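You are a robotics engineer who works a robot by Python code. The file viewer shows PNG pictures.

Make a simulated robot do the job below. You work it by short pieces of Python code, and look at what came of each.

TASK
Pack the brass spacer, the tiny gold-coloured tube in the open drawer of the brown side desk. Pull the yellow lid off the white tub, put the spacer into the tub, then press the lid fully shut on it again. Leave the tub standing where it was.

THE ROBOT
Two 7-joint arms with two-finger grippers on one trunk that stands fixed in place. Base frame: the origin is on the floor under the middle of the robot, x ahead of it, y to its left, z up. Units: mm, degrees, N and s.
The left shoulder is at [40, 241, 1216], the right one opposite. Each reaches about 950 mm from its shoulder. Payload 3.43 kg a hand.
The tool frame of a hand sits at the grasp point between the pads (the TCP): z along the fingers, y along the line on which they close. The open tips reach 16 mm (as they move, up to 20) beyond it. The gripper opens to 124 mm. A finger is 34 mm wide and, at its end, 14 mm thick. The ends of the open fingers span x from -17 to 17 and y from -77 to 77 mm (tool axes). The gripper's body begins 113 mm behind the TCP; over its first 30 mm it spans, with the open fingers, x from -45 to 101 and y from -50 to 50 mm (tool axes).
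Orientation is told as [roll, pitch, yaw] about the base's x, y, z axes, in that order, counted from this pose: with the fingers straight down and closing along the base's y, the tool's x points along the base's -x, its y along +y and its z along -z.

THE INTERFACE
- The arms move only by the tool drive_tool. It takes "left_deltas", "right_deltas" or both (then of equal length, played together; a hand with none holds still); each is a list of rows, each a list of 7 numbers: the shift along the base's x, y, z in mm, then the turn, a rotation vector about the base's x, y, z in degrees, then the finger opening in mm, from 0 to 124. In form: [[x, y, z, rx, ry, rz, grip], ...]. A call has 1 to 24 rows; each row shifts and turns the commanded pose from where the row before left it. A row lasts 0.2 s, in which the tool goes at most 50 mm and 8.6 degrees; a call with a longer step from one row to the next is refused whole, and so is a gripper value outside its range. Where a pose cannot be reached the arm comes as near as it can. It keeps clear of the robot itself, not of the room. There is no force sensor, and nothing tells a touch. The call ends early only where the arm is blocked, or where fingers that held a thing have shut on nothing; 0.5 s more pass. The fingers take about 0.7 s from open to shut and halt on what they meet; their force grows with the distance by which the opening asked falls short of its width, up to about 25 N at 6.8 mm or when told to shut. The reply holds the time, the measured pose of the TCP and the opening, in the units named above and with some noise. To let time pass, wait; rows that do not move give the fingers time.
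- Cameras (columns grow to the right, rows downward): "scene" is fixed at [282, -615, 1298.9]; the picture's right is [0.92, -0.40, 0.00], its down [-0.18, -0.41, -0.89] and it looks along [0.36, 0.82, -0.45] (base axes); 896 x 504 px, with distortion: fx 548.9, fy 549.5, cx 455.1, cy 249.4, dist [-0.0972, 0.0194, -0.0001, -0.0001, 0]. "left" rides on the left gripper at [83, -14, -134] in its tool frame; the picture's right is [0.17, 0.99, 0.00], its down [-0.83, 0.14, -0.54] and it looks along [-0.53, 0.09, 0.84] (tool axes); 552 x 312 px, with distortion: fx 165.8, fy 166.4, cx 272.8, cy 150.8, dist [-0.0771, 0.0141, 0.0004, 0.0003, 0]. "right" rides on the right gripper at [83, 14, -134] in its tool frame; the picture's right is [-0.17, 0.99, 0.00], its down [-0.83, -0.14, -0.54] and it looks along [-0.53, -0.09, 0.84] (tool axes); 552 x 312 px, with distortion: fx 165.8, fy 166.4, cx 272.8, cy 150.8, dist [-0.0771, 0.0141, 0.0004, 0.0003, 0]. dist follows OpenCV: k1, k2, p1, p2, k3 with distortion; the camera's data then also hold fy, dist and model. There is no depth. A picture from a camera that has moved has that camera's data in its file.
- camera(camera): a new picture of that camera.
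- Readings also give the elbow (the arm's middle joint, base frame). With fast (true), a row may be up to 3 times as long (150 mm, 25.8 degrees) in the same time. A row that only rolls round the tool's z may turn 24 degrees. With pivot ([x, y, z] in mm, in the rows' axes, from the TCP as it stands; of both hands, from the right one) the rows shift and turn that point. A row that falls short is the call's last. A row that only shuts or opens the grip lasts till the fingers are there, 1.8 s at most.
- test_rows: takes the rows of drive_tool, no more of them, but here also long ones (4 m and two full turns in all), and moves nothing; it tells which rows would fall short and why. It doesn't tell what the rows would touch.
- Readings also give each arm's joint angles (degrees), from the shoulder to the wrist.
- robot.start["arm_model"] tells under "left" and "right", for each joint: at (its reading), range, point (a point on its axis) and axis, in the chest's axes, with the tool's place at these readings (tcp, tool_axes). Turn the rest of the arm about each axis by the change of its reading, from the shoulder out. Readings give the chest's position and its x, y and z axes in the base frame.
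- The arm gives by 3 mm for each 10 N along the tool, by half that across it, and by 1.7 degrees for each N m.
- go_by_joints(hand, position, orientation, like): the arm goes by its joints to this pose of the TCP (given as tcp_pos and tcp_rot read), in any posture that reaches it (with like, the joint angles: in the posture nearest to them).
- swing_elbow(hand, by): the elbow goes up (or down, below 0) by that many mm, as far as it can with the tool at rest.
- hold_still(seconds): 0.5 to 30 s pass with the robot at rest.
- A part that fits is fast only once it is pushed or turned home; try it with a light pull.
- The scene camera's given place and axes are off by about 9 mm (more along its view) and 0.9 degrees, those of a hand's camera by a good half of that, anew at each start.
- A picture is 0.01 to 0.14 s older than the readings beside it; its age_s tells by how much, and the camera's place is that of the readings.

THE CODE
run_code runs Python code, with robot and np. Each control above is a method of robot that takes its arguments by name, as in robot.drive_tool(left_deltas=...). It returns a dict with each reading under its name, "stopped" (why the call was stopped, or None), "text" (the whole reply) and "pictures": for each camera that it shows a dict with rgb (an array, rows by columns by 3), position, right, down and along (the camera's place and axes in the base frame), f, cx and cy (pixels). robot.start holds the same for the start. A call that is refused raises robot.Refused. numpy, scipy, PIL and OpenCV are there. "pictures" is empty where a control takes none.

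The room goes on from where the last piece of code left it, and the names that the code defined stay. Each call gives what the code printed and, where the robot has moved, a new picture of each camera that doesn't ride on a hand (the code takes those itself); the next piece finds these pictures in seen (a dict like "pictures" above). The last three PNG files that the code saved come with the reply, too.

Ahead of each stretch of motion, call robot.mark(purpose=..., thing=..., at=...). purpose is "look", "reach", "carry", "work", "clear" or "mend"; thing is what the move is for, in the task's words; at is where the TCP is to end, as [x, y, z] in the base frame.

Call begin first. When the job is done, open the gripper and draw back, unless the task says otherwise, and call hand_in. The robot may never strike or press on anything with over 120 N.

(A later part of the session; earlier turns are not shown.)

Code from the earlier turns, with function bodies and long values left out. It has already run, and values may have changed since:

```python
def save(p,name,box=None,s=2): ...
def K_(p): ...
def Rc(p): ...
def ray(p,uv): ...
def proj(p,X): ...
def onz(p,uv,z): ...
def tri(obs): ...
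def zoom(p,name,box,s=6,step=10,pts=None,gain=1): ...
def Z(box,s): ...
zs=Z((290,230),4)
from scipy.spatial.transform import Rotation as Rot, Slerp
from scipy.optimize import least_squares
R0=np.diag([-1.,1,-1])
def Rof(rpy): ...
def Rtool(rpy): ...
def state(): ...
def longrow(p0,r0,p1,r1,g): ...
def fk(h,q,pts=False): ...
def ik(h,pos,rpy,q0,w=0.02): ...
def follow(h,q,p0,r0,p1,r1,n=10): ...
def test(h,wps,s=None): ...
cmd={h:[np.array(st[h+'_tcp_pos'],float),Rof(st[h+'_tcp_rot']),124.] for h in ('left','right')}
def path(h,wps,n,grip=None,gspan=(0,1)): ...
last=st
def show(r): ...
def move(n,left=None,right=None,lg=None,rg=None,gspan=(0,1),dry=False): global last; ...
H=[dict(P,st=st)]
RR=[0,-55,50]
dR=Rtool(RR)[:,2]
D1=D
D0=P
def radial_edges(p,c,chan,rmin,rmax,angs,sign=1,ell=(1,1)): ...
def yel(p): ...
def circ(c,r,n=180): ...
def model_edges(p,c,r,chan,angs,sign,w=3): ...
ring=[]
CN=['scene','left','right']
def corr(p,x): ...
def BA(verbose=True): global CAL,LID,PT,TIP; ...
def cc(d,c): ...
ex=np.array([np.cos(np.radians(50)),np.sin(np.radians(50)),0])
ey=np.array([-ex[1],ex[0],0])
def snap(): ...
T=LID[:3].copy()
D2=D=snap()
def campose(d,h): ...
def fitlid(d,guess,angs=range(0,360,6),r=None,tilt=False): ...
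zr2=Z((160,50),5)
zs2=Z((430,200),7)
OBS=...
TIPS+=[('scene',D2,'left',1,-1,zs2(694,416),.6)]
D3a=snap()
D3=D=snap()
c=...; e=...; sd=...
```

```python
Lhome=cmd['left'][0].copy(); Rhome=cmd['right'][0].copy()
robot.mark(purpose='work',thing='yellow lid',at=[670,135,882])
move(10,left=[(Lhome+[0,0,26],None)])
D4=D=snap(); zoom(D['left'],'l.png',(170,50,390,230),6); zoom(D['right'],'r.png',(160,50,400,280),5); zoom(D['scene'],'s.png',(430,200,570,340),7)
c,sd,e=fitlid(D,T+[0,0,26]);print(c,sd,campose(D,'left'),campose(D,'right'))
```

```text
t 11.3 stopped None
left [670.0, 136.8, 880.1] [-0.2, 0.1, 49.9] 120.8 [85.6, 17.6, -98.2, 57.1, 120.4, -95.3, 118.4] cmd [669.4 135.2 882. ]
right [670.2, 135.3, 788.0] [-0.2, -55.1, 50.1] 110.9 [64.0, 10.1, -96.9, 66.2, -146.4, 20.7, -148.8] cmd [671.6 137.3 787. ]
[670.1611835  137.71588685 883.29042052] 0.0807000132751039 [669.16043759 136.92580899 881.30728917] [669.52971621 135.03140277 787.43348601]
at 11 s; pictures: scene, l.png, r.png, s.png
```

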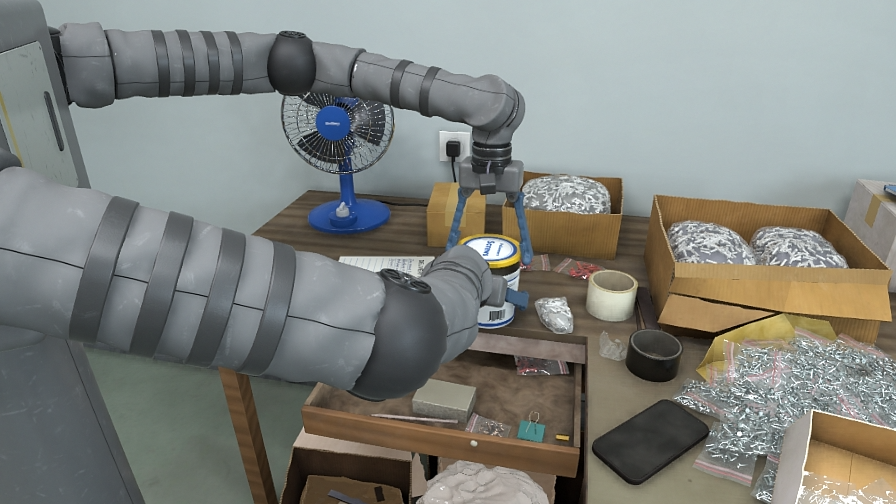

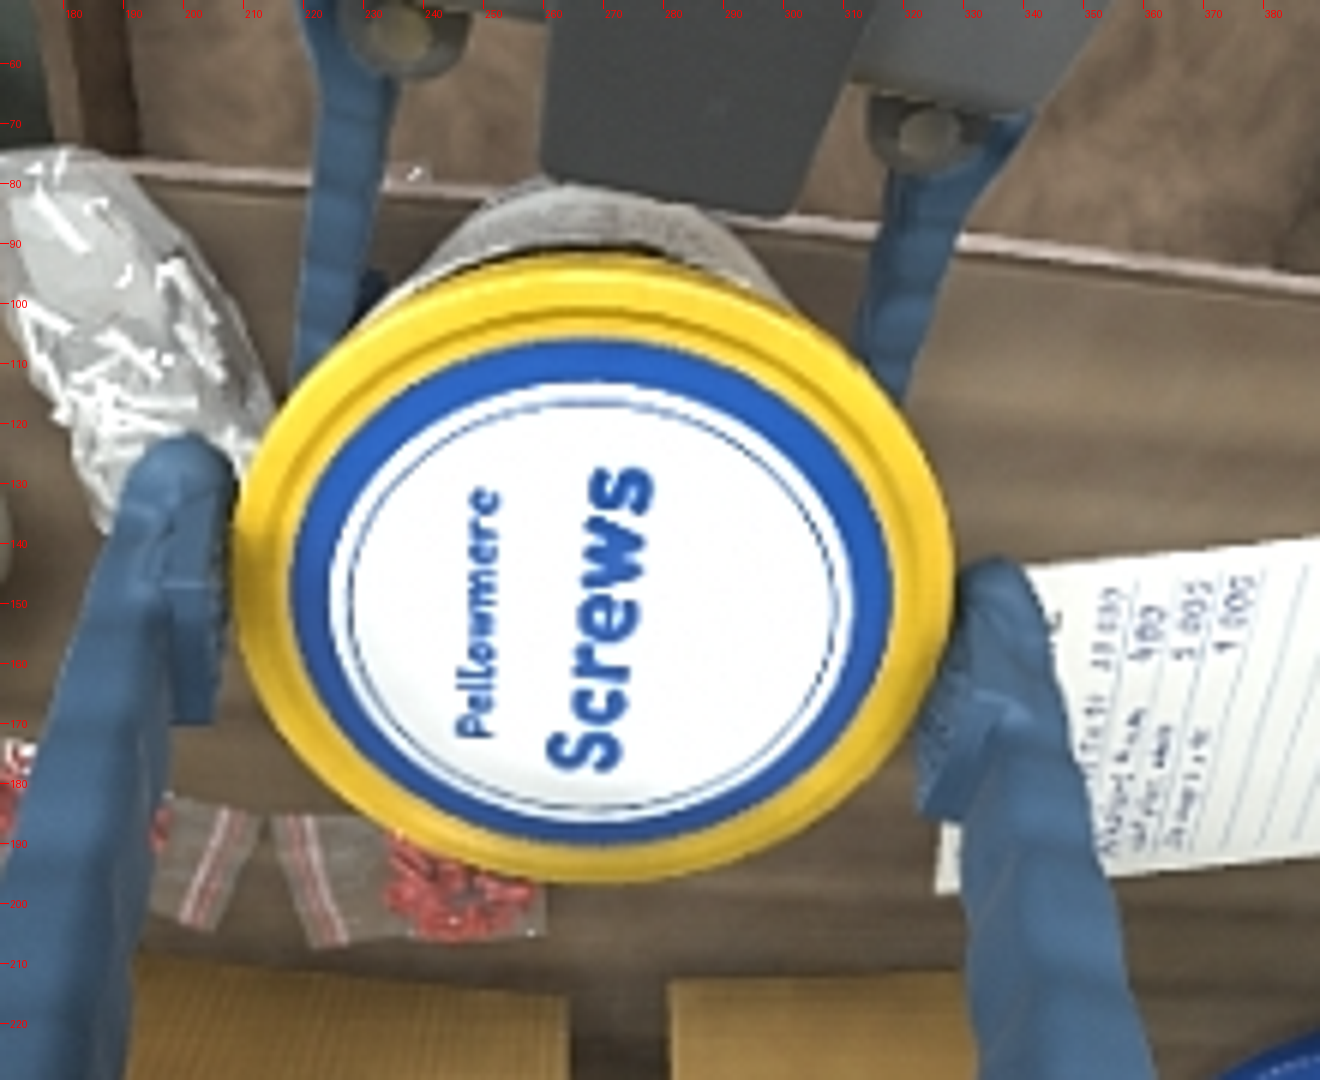

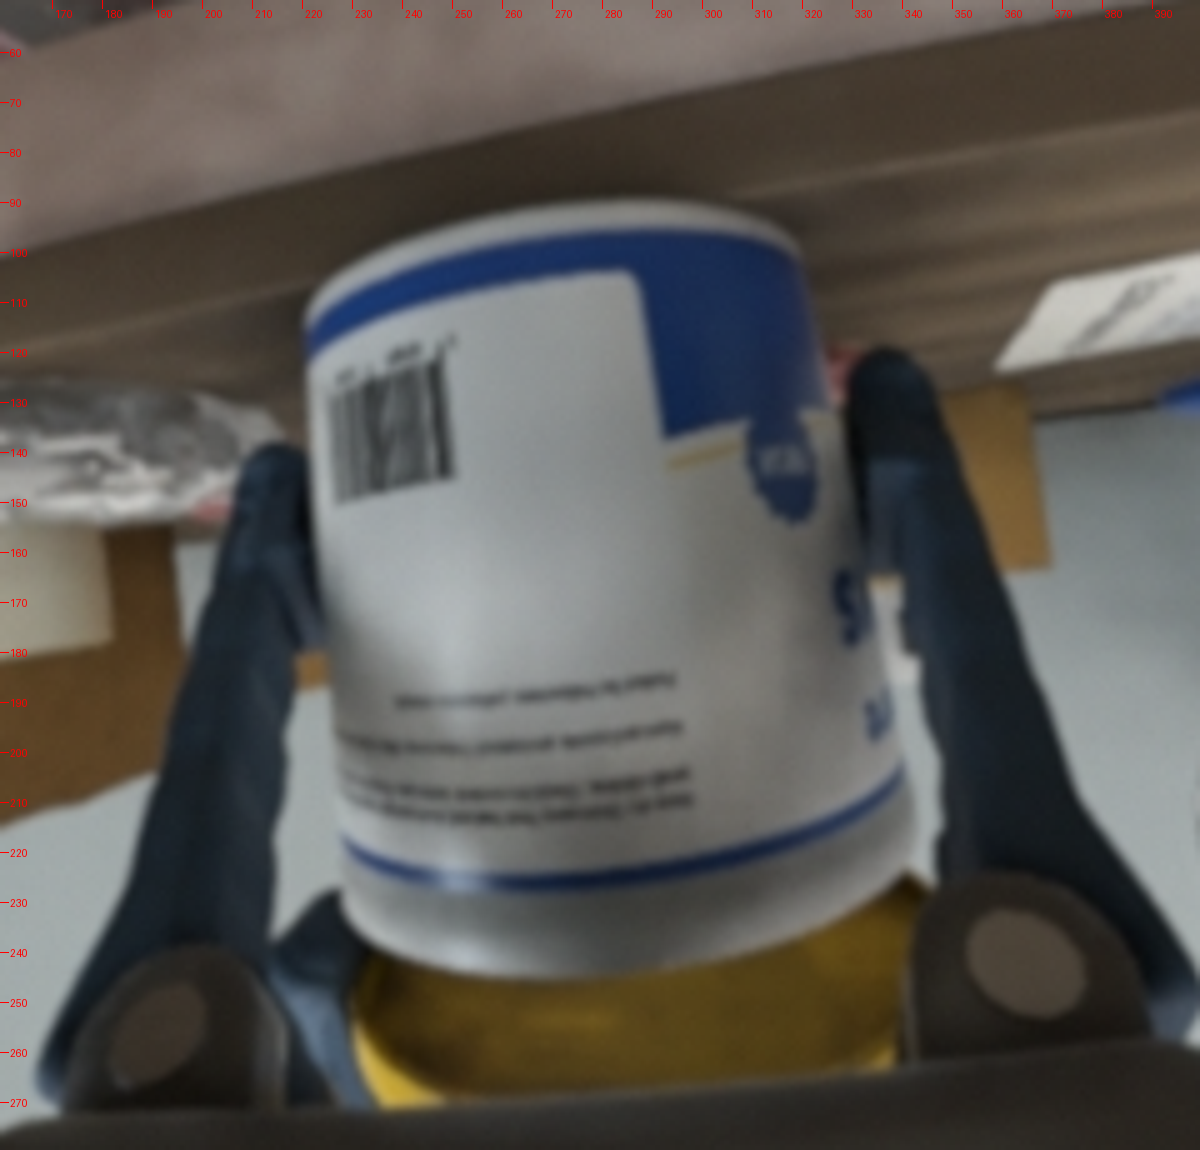

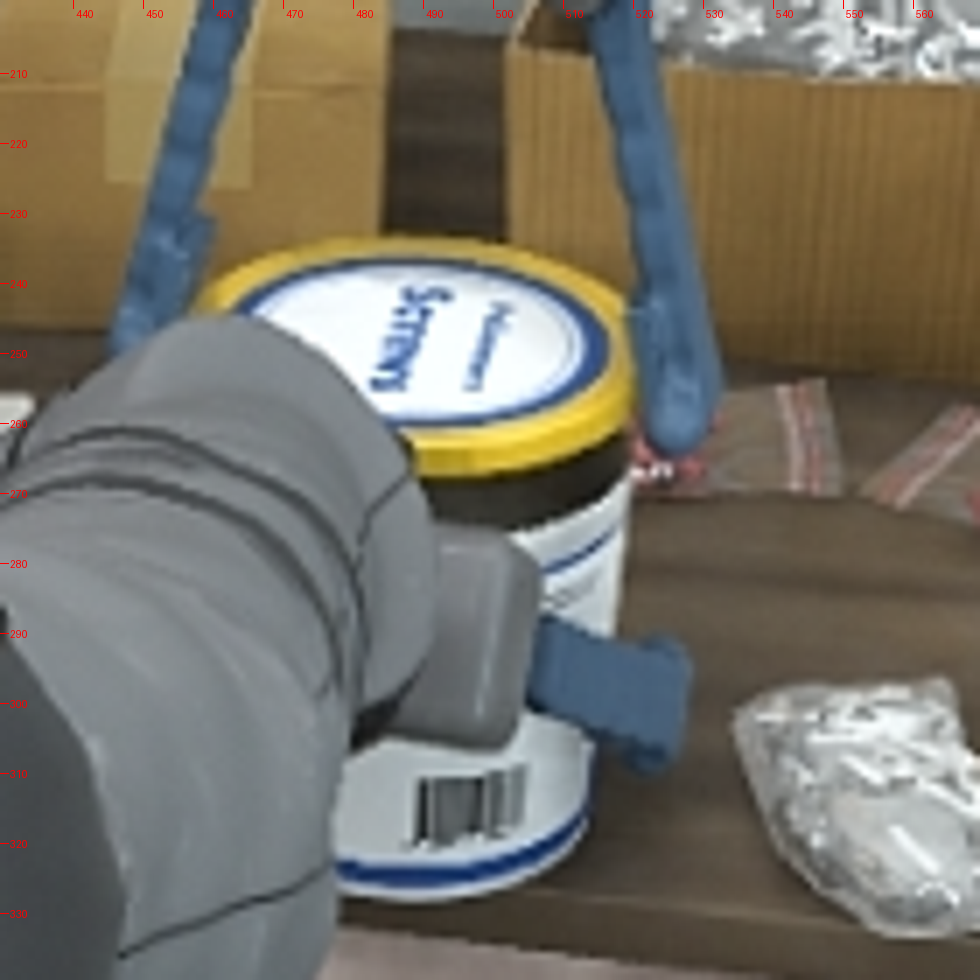

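```python
def avg(c,n=8):
    ps=[robot.camera(camera=c)['pictures'][c] for i in range(n)];p=dict(ps[0]);p['rgb']=np.mean([q['rgb'] for q in ps],0).round().astype(np.uint8);return p
SA=avg('scene')
zoom(SA,'s.png',(510,400,600,470),14)
zoom(D0['left'],'l.png',(110,75,170,130),18,gain=1.8)
zoom(D1['left'],'l1.png',(150,0,250,90),11,gain=1.6)
for yaw in (-35,-25,-15):
  for roll,pit in [(0,-10),(0,-12),(0,-14),(0,-16),(0,-18),(0,-20),(4,-10),(4,-12),(4,-14),(7,-8),(7,-10),(10,-6)]:
    rr=[roll,pit,yaw];t=test('right',[(Rhome-100*dR,RR),([665,-70,740],rr),([692,-88,651],rr)],last)['text']
    print(rr,t[:18],t[t.find('short by'):][:36] if 'short by' in t else '')
```

```text
[0, -10, -35] right hand would f short by 25.0 mm and 0.0 degrees; no
[0, -12, -35] right hand would f short by 20.0 mm and 0.0 degrees; no
[0, -14, -35] right hand would f short by 12.0 mm and 0.0 degrees; no
[0, -16, -35] right hand would f short by 149.0 mm and 75.0 degrees; 
[0, -18, -35] right hand would f short by 155.0 mm and 77.0 degrees; 
[0, -20, -35] right hand would f short by 157.0 mm and 78.0 degrees; 
[4, -10, -35] right hand would f short by 8.0 mm and 0.0 degrees; no 
[4, -12, -35] every row is in re 
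[4, -14, -35] every row is in re 
[7, -8, -35] every row is in re 
[7, -10, -35] every row is in re 
[10, -6, -35] every row is in re 
[0, -10, -25] right hand would f short by 19.0 mm and 0.0 degrees; no
[0, -12, -25] right hand would f short by 10.0 mm and 0.0 degrees; no
[0, -14, -25] every row is in re 
[0, -16, -25] every row is in re 
[0, -18, -25] every row is in re 
[0, -20, -25] every row is in re 
[4, -10, -25] right hand would f short by 3.0 mm and 0.0 degrees; no 
[4, -12, -25] every row is in re 
[4, -14, -25] every row is in re 
[7, -8, -25] every row is in re 
[7, -10, -25] every row is in re 
[10, -6, -25] every row is in re 
[0, -10, -15] right hand would f short by 12.0 mm and 0.0 degrees; no
[0, -12, -15] right hand would f short by 5.0 mm and 0.0 degrees; no 
[0, -14, -15] every row is in re 
[0, -16, -15] every row is in re 
[0, -18, -15] every row is in re 
[0, -20, -15] every row is in re 
[4, -10, -15] right hand would f short by 3.0 mm and 0.0 degrees; no 
[4, -12, -15] every row is in re 
[4, -14, -15] every row is in re 
[7, -8, -15] right hand would f short by 5.0 mm and 0.0 degrees; no 
[7, -10, -15] every row is in re 
[10, -6, -15] right hand would f short by 9.0 mm and 0.0 degrees; no
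at 11 s; pictures: scene, s.png, l.png, l1.png
```

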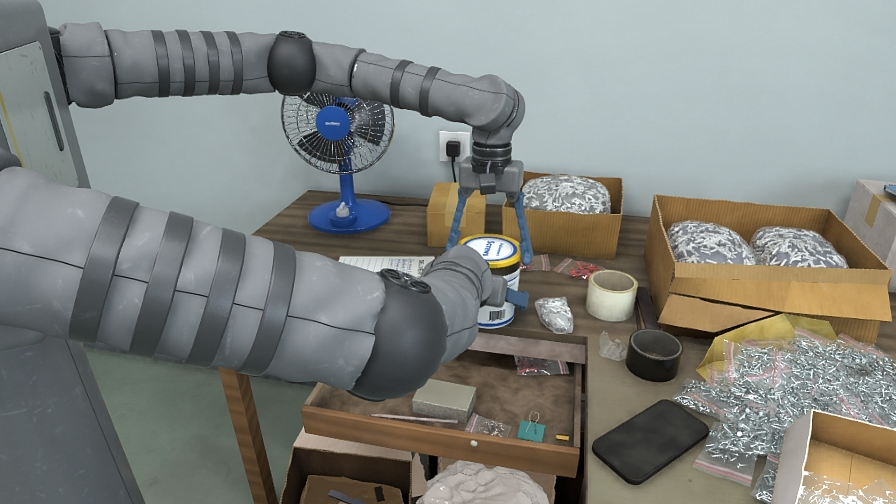

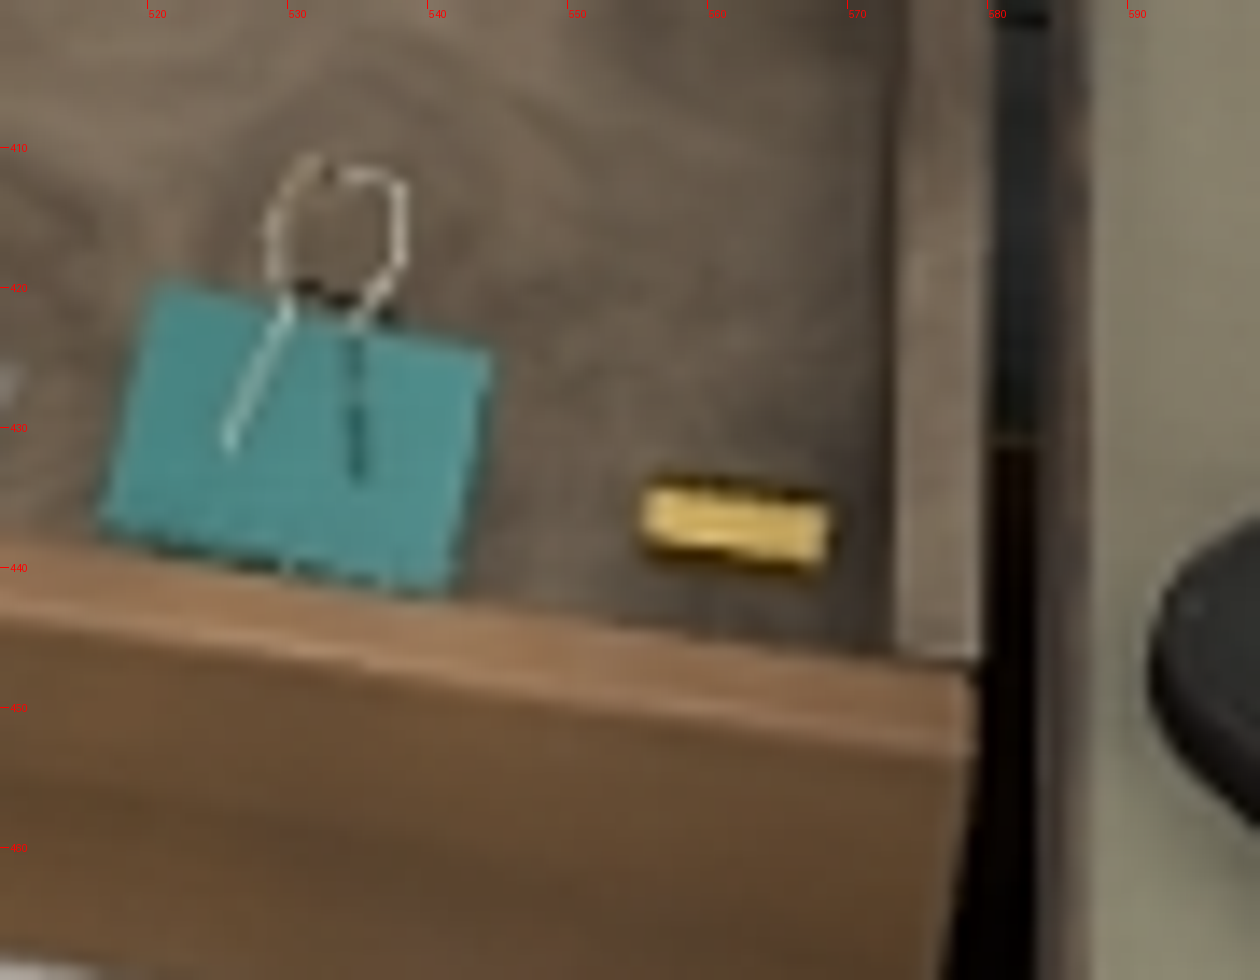

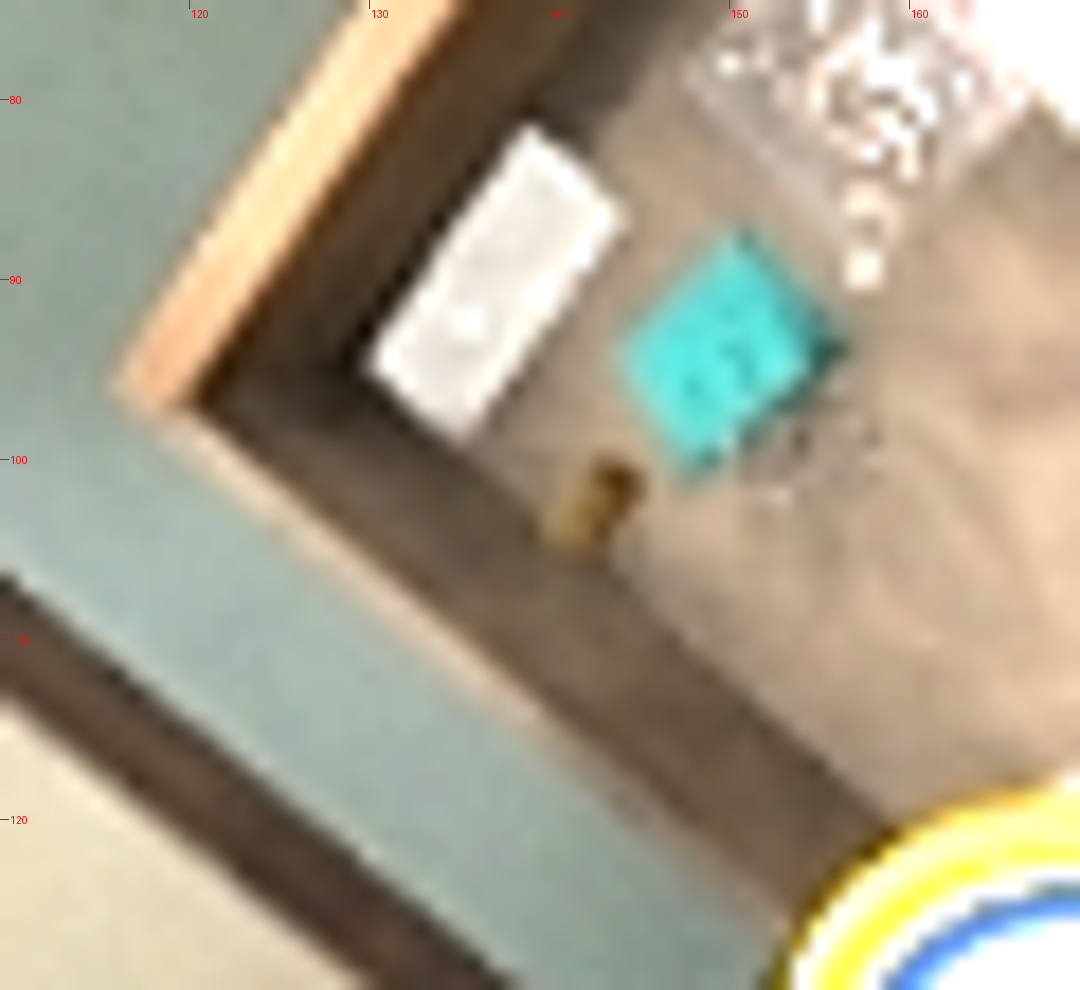

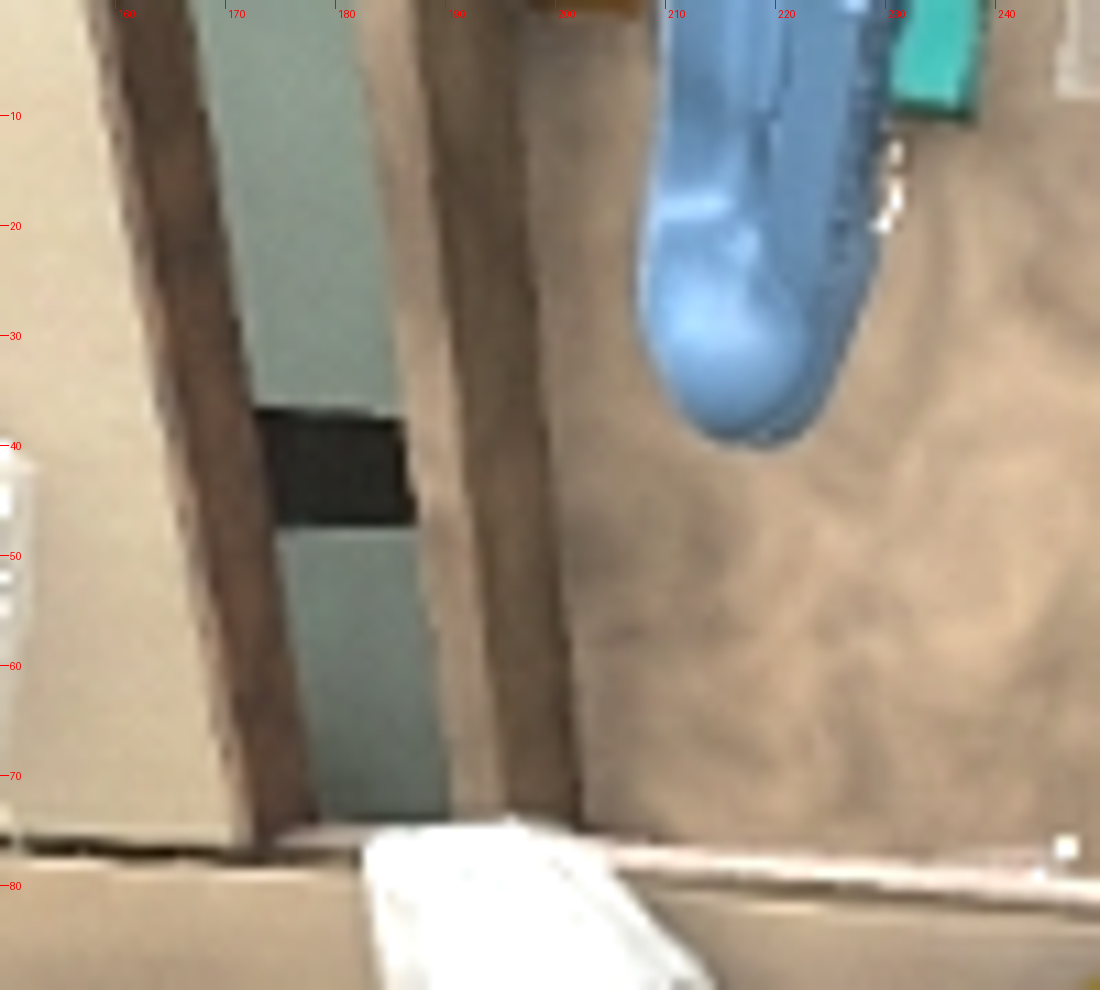

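```python
Sc=corr(SA,CAL['scene']);z14=Z((510,400),14);z18=Z((110,75),18);z11=Z((150,0),11)
L0=cc(D0,'left');L1=cc(D1,'left')
a=onz(Sc,z14(895,655),681);b=onz(Sc,zs(1140,535),681);wv=(b-a)/np.linalg.norm(b-a);print('wall heading',np.degrees(np.arctan2(wv[1],wv[0])))
wn=np.array([wv[1],-wv[0],0]);SP=PT['spacer'].copy()
def loc(X): d=X-SP;return [round(d@wn,1),round(d@wv,1),round(X[2],1)]
print('wall top in scene',loc(a),loc(b))
print('spacer',[loc(onz(Sc,z14(*u),638)) for u in [(640,517),(830,533),(737,478),(733,573)]])
print('clip',[loc(onz(Sc,z14(*u),z)) for u,z in [((493,350),648),((450,595),635)]])
print('clipcorner',tri([(Sc,z14(493,350)),(L0,z18(690,482))]),tri([(Sc,z14(450,595)),(L0,z18(617,352))]),tri([(Sc,z14(97,525)),(L0,z18(742,228))]))
print('floor edge L0',[loc(onz(L0,z18(*u),633)) for u in [(480,462),(880,815)]],'top',[loc(onz(L0,z18(*u),681)) for u in [(200,412),(780,900)]])
print('floor edge L1',[loc(onz(L1,z11(*u),633)) for u in [(520,40),(582,810)]],'top',[loc(onz(L1,z11(*u),681)) for u in [(413,10),(507,810)]])
print('spacer L1',[loc(onz(L1,z11(*u),638)) for u in [(528,10),(640,10)]])
print('table edge',[loc(onz(L1,z11(*u),747)) for u in [(98,10),(252,830)]],loc(onz(Sc,z14(1088,500),747)))
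print('white',[loc(onz(L0,z18(*u),637)) for u in [(465,440),(628,215)]])
```

```text
wall heading 55.496626923368595
wall top in scene [np.float64(14.7), np.float64(-59.6), np.float64(681.0)] [np.float64(14.7), np.float64(142.4), np.float64(681.0)]
spacer [[np.float64(-10.8), np.float64(-0.9), np.float64(638.0)], [np.float64(11.2), np.float64(0.5), np.float64(638.0)], [np.float64(0.2), np.float64(7.4), np.float64(638.0)], [np.float64(0.2), np.float64(-7.8), np.float64(638.0)]]
clip [[np.float64(-29.5), np.float64(12.8), np.float64(648.0)], [np.float64(-31.9), np.float64(-14.2), np.float64(635.0)]]
clipcorner (array([681.2, -64.9, 647.1]), [0.0, 0.0]) (array([663.5, -86.1, 634.4]), [0.2, 0.2]) (array([631.8, -59. , 633.4]), [0.3, 0.3])
floor edge L0 [[np.float64(12.5), np.float64(-22.6), np.float64(633.0)], [np.float64(16.2), np.float64(76.5), np.float64(633.0)]] top [[np.float64(6.7), np.float64(-49.1), np.float64(681.0)], [np.float64(9.6), np.float64(80.2), np.float64(681.0)]]
floor edge L1 [[np.float64(12.5), np.float64(9.5), np.float64(633.0)], [np.float64(16.9), np.float64(143.4), np.float64(633.0)]] top [[np.float64(11.8), np.float64(14.0), np.float64(681.0)], [np.float64(13.4), np.float64(136.6), np.float64(681.0)]]
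spacer L1 [[np.float64(8.6), np.float64(5.8), np.float64(638.0)], [np.float64(-11.7), np.float64(5.0), np.float64(638.0)]]
table edge [[np.float64(27.3), np.float64(26.7), np.float64(747.0)], [np.float64(28.0), np.float64(130.9), np.float64(747.0)]] [np.float64(26.8), np.float64(-100.6), np.float64(747.0)]
white [[np.float64(7.3), np.float64(-25.7), np.float64(637.0)], [np.float64(-60.7), np.float64(-25.3), np.float64(637.0)]]
at 11 s; pictures: none, as the robot has not moved
```

```python
wv=np.array([np.cos(np.radians(54.5)),np.sin(np.radians(54.5)),0]);wn=np.array([wv[1],-wv[0],0])
RS=[3,-14,-33];dS=Rtool(RS)[:,2]
tipc=SP-7*wn;tipc[2]=633+10.5
G=tipc-9*dS;print(G,dS)
Lpark=Lhome+200*ey+50*ex+[0,0,110]
rw=[(Rhome-95*dR,[0,-52,48]),(G-75*dS,RS)]
lw=[(Lhome+25*ex+25*ey+[0,0,45],None),(Lpark,None)]
move(20,left=lw,right=rw,dry=True)
q=np.array(last['right_joint angles']);p,r=cmd['right'][:2]
for row in path('right',rw,20)[0]:
    p=p+row[:3];r=Rot.from_rotvec(row[3:6],degrees=True)*r;q,e=ik('right',p,r.as_euler('xyz',degrees=True),q);print(p.round(),q.round(),round(e,1))
```

```text
[689.9075609  -88.00144598 652.22069373] [ 0.23111892 -0.08768691 -0.96896597]
TEST every row is in reach {'left_deltas': (np.float64(15.3), np.float64(0.0)), 'right_deltas': (np.float64(27.1), np.float64(6.8))}
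[663. 128. 797.] [  64.   12.  -96.   70. -149.   24. -148.] 0.0
[650. 115. 811.] [  65.   16.  -95.   77. -152.   29. -147.] 0.0
[635. 100. 827.] [  66.   20.  -94.   84. -155.   33. -145.] 0.0
[623.  84. 840.] [  67.   23.  -94.   90. -156.   37. -145.] 0.0
[622.  70. 841.] [  67.   24.  -94.   92. -157.   40. -143.] 0.0
[622.  54. 841.] [  67.   25.  -93.   94. -159.   46. -140.] 0.0
[622.  38. 841.] [  67.   26.  -92.   95. -161.   51. -137.] 0.0
[622.  22. 840.] [  67.   26.  -92.   96. -161.   57. -134.] 0.0
[623.   6. 837.] [  68.   26.  -92.   96. -161.   62. -131.] 0.0
[625. -10. 834.] [  68.   26.  -91.   96. -161.   67. -128.] 0.0
[627. -24. 828.] [  69.   26.  -91.   94. -160.   71. -126.] 0.0
[631. -37. 821.] [  69.   25.  -91.   92. -158.   74. -124.] 0.0
[635. -49. 811.] [  69.   24.  -90.   89. -157.   77. -122.] 0.0
[640. -58. 800.] [  68.   22.  -90.   85. -155.   79. -121.] 0.0
[645. -66. 787.] [  68.   21.  -89.   80. -154.   81. -120.] 0.0
[651. -72. 773.] [  67.   18.  -89.   75. -152.   82. -119.] 0.0
[658. -76. 759.] [  67.   16.  -88.   69. -151.   83. -119.] 0.0
[664. -79. 746.] [  66.   13.  -88.   63. -150.   83. -120.] 0.0
[669. -81. 734.] [  65.   11.  -87.   57. -148.   82. -120.] 0.0
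[673. -81. 725.] [  65.    9.  -87.   52. -147.   82. -121.] 0.0
at 11 s; pictures: scene
```

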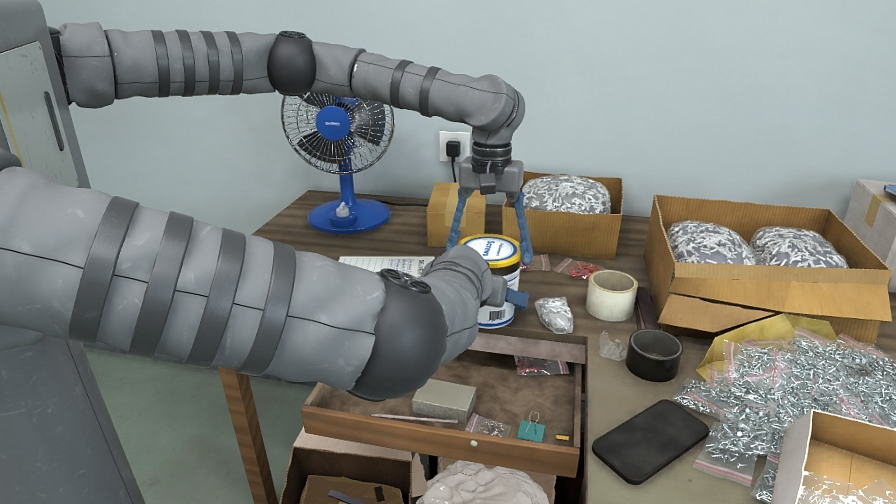

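```python
rw=[(Rhome-112*dR,[0,-52,48]),(G-70*dS,RS)]
def tubclear(h,rows):
    p,r=cmd[h][:2];out=[]
    for row in rows:
        p=p+row[:3];r=Rot.from_rotvec(row[3:6],degrees=True)*r;R=r.as_matrix()@R0
        X=np.array([p+R@[x,s*(g/2+7),9] for x in(-10,10) for s in(-1,1) for g in (row[6],cmd[h][2])])
        out.append(round(np.min(np.hypot(np.maximum(np.linalg.norm(X[:,:2]-T[:2],axis=1)-54,0),np.maximum(X[:,2]-856,0)))-8))
    return out
cl=tubclear('right',path('right',rw,20,24,(.3,.8))[0]);print(cl);assert min(cl)>5
move(20,left=lw,right=rw,rg=24,gspan=(.3,.8),dry=True)
robot.mark(purpose='clear',thing='white tub',at=[float(x) for x in Rhome.round()])
move(1,rg=124)
robot.mark(purpose='reach',thing='brass spacer',at=[float(x) for x in G.round()])
move(20,left=lw,right=rw,rg=24,gspan=(.3,.8))
D5=D=snap(); save(D['left'],'l.png',None,2.5); zoom(D['right'],'r.png',(190,60,370,220),7,gain=1.3); zoom(D['scene'],'s.png',(450,330,610,480),7)
```

```text
[-8, -8, -3, 14, 26, 28, 31, 37, 44, 53, 63, 72, 82, 91, 96, 101, 105, 108, 111, 113]
Traceback (most recent call last):
  File "code18", line 10, in <module>
    cl=tubclear('right',path('right',rw,20,24,(.3,.8))[0]);print(cl);assert min(cl)>5
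                                                                            ^^^^^^^^^
AssertionError
at 11 s; pictures: none, as the robot has not moved
```

```python
robot.mark(purpose='clear',thing='white tub',at=[float(x) for x in Rhome.round()])
move(1,rg=124)
print(tubclear('right',path('right',rw,20,24,(.3,.8))[0]))
robot.mark(purpose='reach',thing='brass spacer',at=[float(x) for x in G.round()])
move(20,left=lw,right=rw,rg=24,gspan=(.3,.8))
D5=D=snap(); save(D['left'],'l.png',None,2.5); zoom(D['right'],'r.png',(190,60,370,220),7,gain=1.3); zoom(D['scene'],'s.png',(450,330,610,480),7)
```

```text
t 12.0 stopped None
left [669.8, 136.7, 880.3] [-0.2, 0.0, 49.9] 120.8 [85.6, 17.6, -98.2, 57.1, 120.3, -95.3, 118.5] cmd [669.4 135.2 882. ]
right [670.1, 135.4, 788.0] [-0.2, -55.1, 50.1] 123.7 [64.0, 10.1, -96.9, 66.2, -146.4, 20.6, -148.8] cmd [671.6 137.3 787. ]
[6, 7, 14, 29, 38, 35, 32, 33, 35, 39, 45, 52, 61, 69, 75, 80, 85, 90, 94, 97]
t 16.6 stopped None
left [547.3, 302.5, 965.2] [0.2, 0.0, 50.0] 120.8 [96.0, 52.1, -99.3, 96.6, 125.3, -102.9, 126.2] cmd [548.3 302.  966. ]
right [672.2, -83.0, 719.6] [2.9, -14.1, -32.8] 24.0 [66.7, 8.8, -91.9, 51.9, -142.1, 78.8, -118.6] cmd [673.7 -81.9 720. ]
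at 17 s; pictures: scene, l.png, r.png, s.png
```

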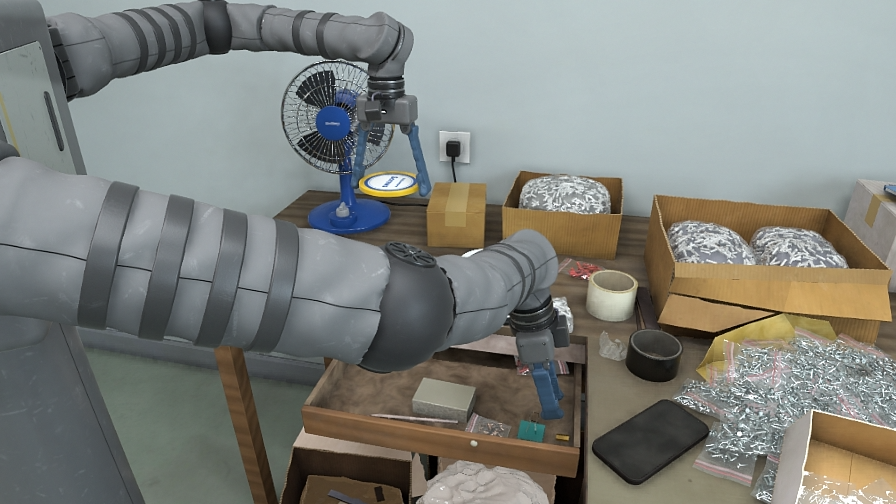

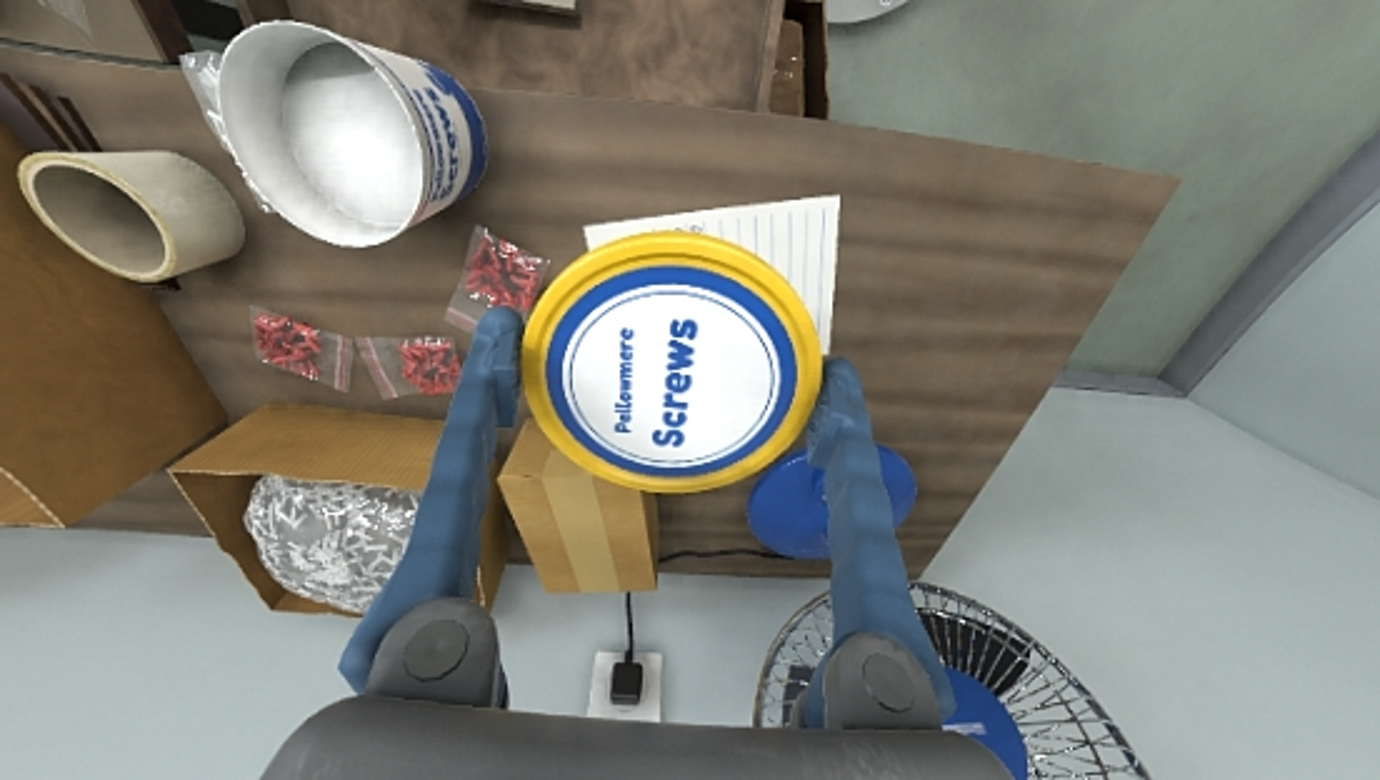

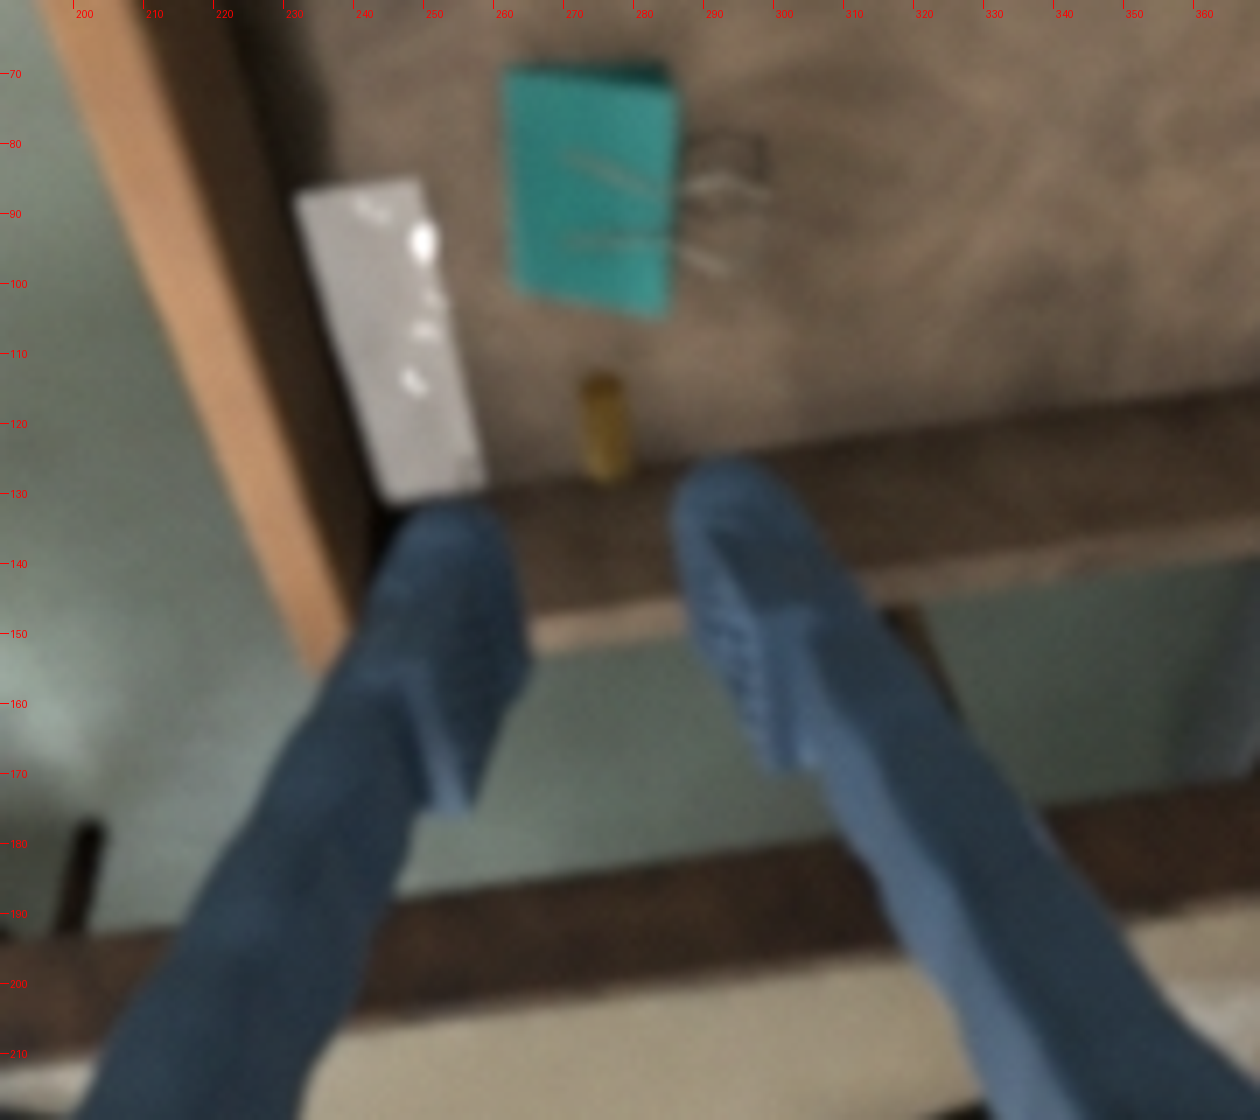

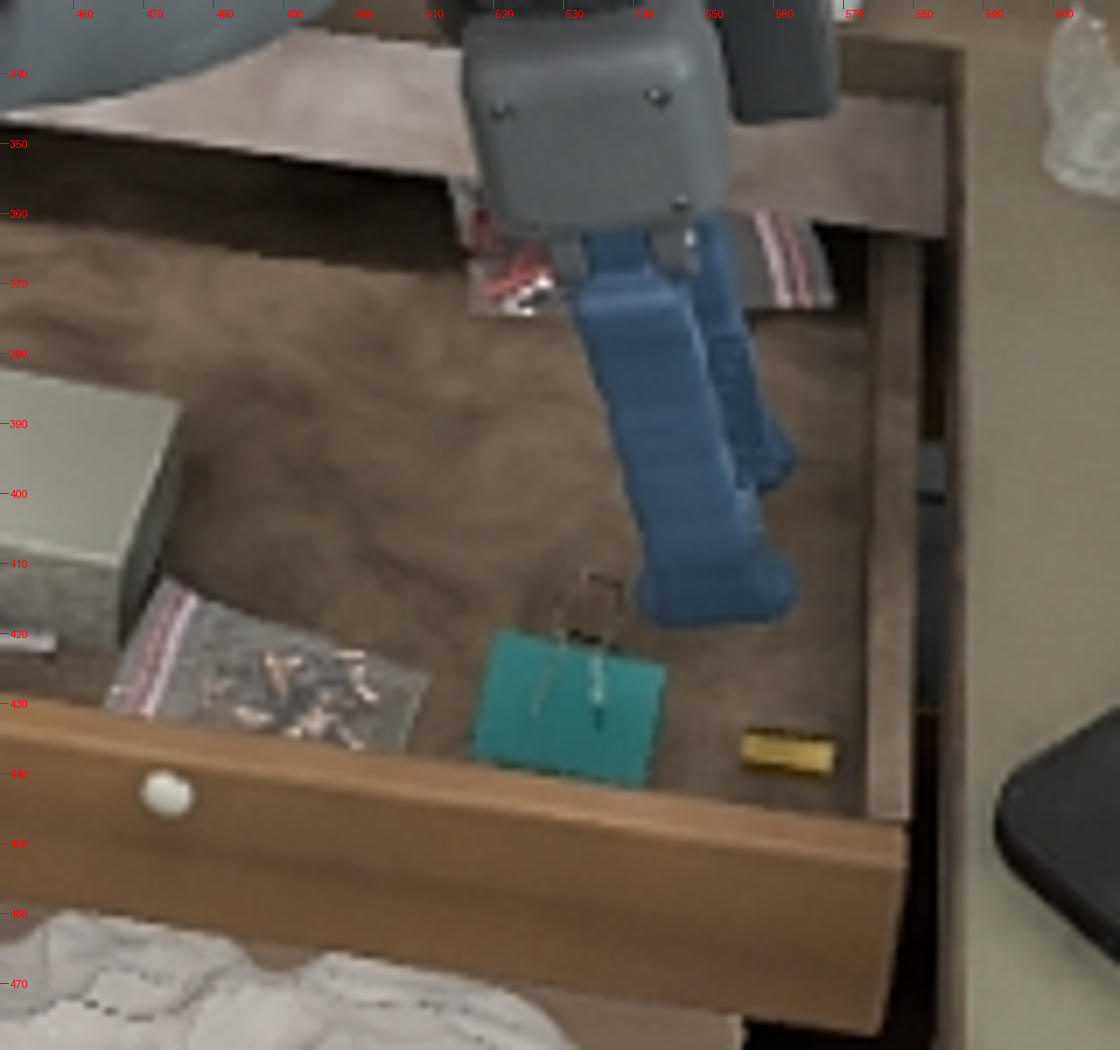

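```python
zr5=Z((190,60),7);zs5=Z((450,330),7)
R5=cc(D5,'right');S5=cc(D5,'scene')
def loc(X): d=np.array(X)-SP;return [round(float(d@wn),1),round(float(d@wv),1),round(float(X[2]),1)]
for n,a,b in [('spacer',zs5(788,752),zr5(605,427)),('c1',z14(493,350),zr5(668,320)),('c2',z14(450,595),zr5(514,293)),('c3',z14(97,525),zr5(502,70)),('c4',z14(150,277),zr5(680,90))]:
    X,e=tri([(S5,a),(R5,b)]);print(n,X,e,loc(X))
print('ends',[loc(onz(R5,zr5(*u),638)) for u in [(602,385),(609,472)]])
print('floor edge',[loc(onz(R5,zr5(*u),633)) for u in [(495,484),(660,463),(1000,418)]],'top',[loc(onz(R5,zr5(*u),681)) for u in [(535,620),(680,601),(1000,562)]])
print('white',[loc(onz(R5,zr5(*u),635)) for u in [(489,487),(417,178)]])
def tips(d,h,g=None):
    s=d['st'];g=s[h+'_grip_width'] if g is None else g;R=Rtool(s[h+'_tcp_rot'])
    return np.array([np.array(s[h+'_tcp_pos'])+R@[x,y*(g/2+7.5),8] for y in(-1,1) for x in(10.5,-10.5)])
print(campose(D5,'right'),[loc(x) for x in tips(D5,'right')])
zoom(D5['right'],'r.png',(230,100,320,190),12,gain=1.8,pts=proj(R5,tips(D5,'right')));zoom(D5['scene'],'s.png',(520,380,590,450),15,gain=1.5,pts=proj(S5,tips(D5,'right')))
```

```text
spacer [696.4 -93.9 638.4] [1.1, 1.1] [-0.4, -1.6, 638.4]
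c1 [679.8 -66.1 648.4] [0.5, 0.5] [-30.1, 11.4, 648.4]
c2 [662.2 -87.1 635.5] [0.8, 0.8] [-32.2, -15.9, 635.5]
c3 [630.9 -60.1 634.8] [0.4, 0.4] [-73.4, -12.1, 634.8]
c4 [648.8 -38.9 648.2] [0.5, 0.5] [-71.1, 15.5, 648.2]
ends [[-11.6, -1.8, 638.0], [10.4, -2.3, 638.0]]
floor edge [[13.2, -27.2, 633.0], [13.8, 9.1, 633.0], [14.1, 84.7, 633.0]] top [[8.4, -20.6, 681.0], [8.7, 6.6, 681.0], [10.0, 67.4, 681.0]]
white [[12.2, -28.4, 635.0], [-57.7, -29.8, 635.0]]
[671.31307505 -83.8160254  720.23667045] [[-33.6, -26.2, 708.3], [-13.2, -25.2, 713.5], [-35.9, 12.7, 710.2], [-15.5, 13.6, 715.4]]
at 17 s; pictures: r.png, s.png
```

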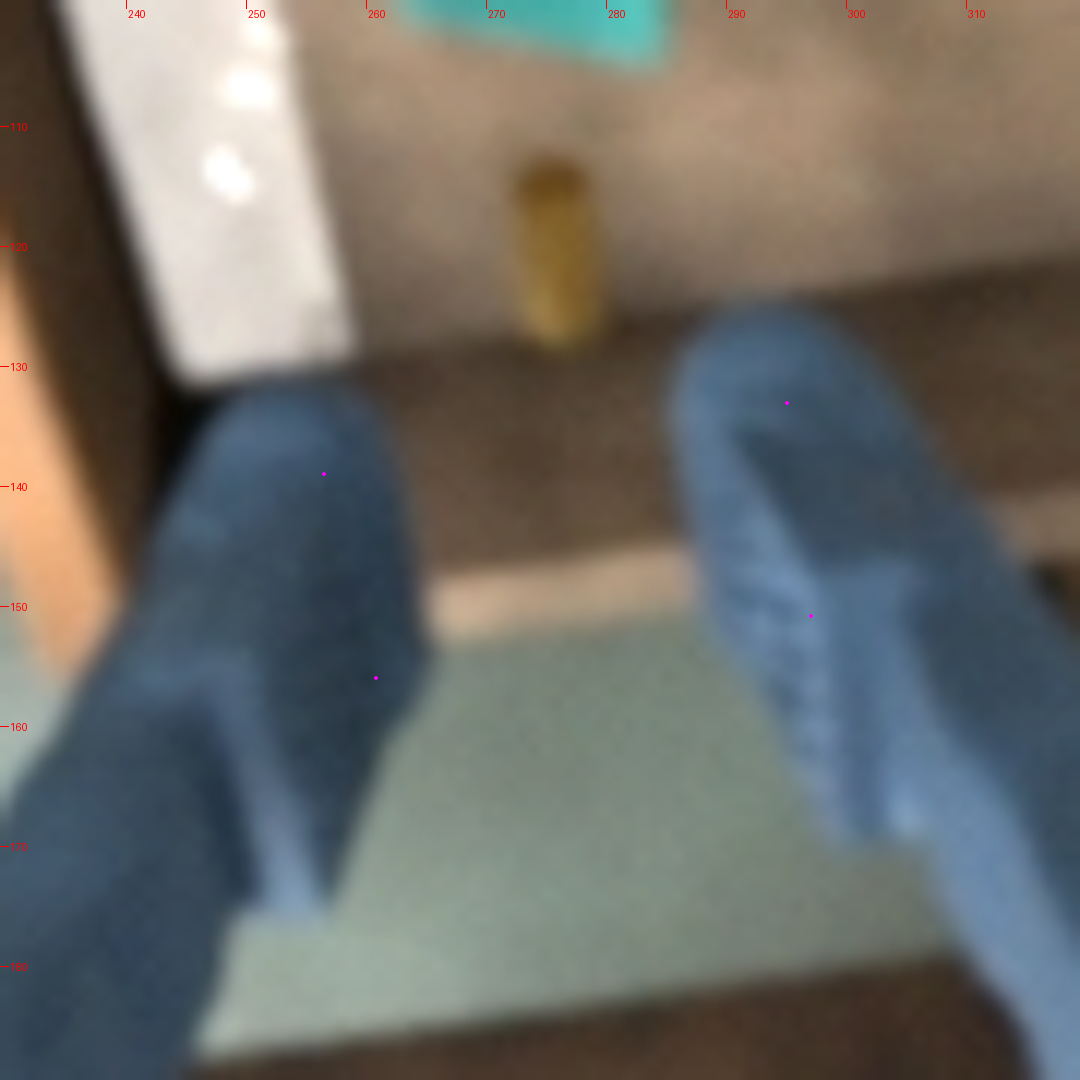

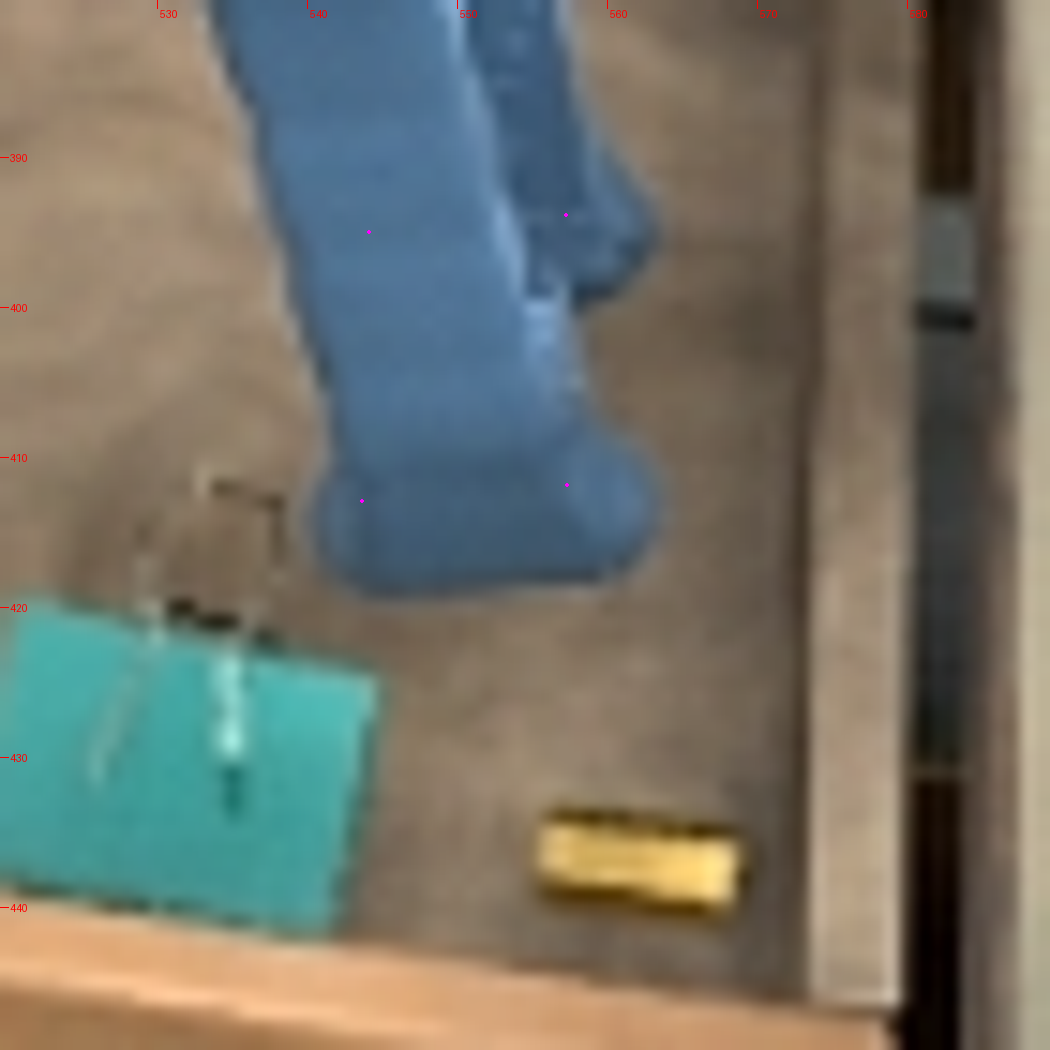

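```python
p5=cmd['right'][0].copy()
move(7,right=[(p5+11*wn+4*wv+[0,0,-22],None),(p5+15.5*wn+5.5*wv+[0,0,-50],None)])
D6=D=snap();R6=cc(D,'right');S6=cc(D,'scene')
print(campose(D,'right'),[loc(x) for x in tips(D,'right')])
zoom(D['right'],'r.png',(230,100,320,190),12,gain=1.8,pts=np.r_[proj(R6,tips(D,'right')),proj(R6,SP-2*wv)]);zoom(D['scene'],'s.png',(520,390,590,460),15,gain=1.5,pts=proj(S6,tips(D,'right')))
```

```text
t 18.5 stopped None
left [547.3, 302.3, 965.2] [0.2, 0.0, 50.0] 120.8 [96.1, 52.0, -99.3, 96.6, 125.3, -102.9, 126.2] cmd [548.3 302.  966. ]
right [689.0, -87.9, 668.3] [2.9, -14.1, -32.8] 24.0 [62.3, 0.1, -89.7, 31.1, -138.2, 69.4, -126.1] cmd [689.5 -86.4 670. ]
[687.51307505 -87.8160254  668.43667045] [[-17.0, -20.4, 657.0], [3.3, -19.5, 662.2], [-19.4, 18.4, 658.9], [1.0, 19.4, 664.1]]
at 18 s; pictures: scene, r.png, s.png
```

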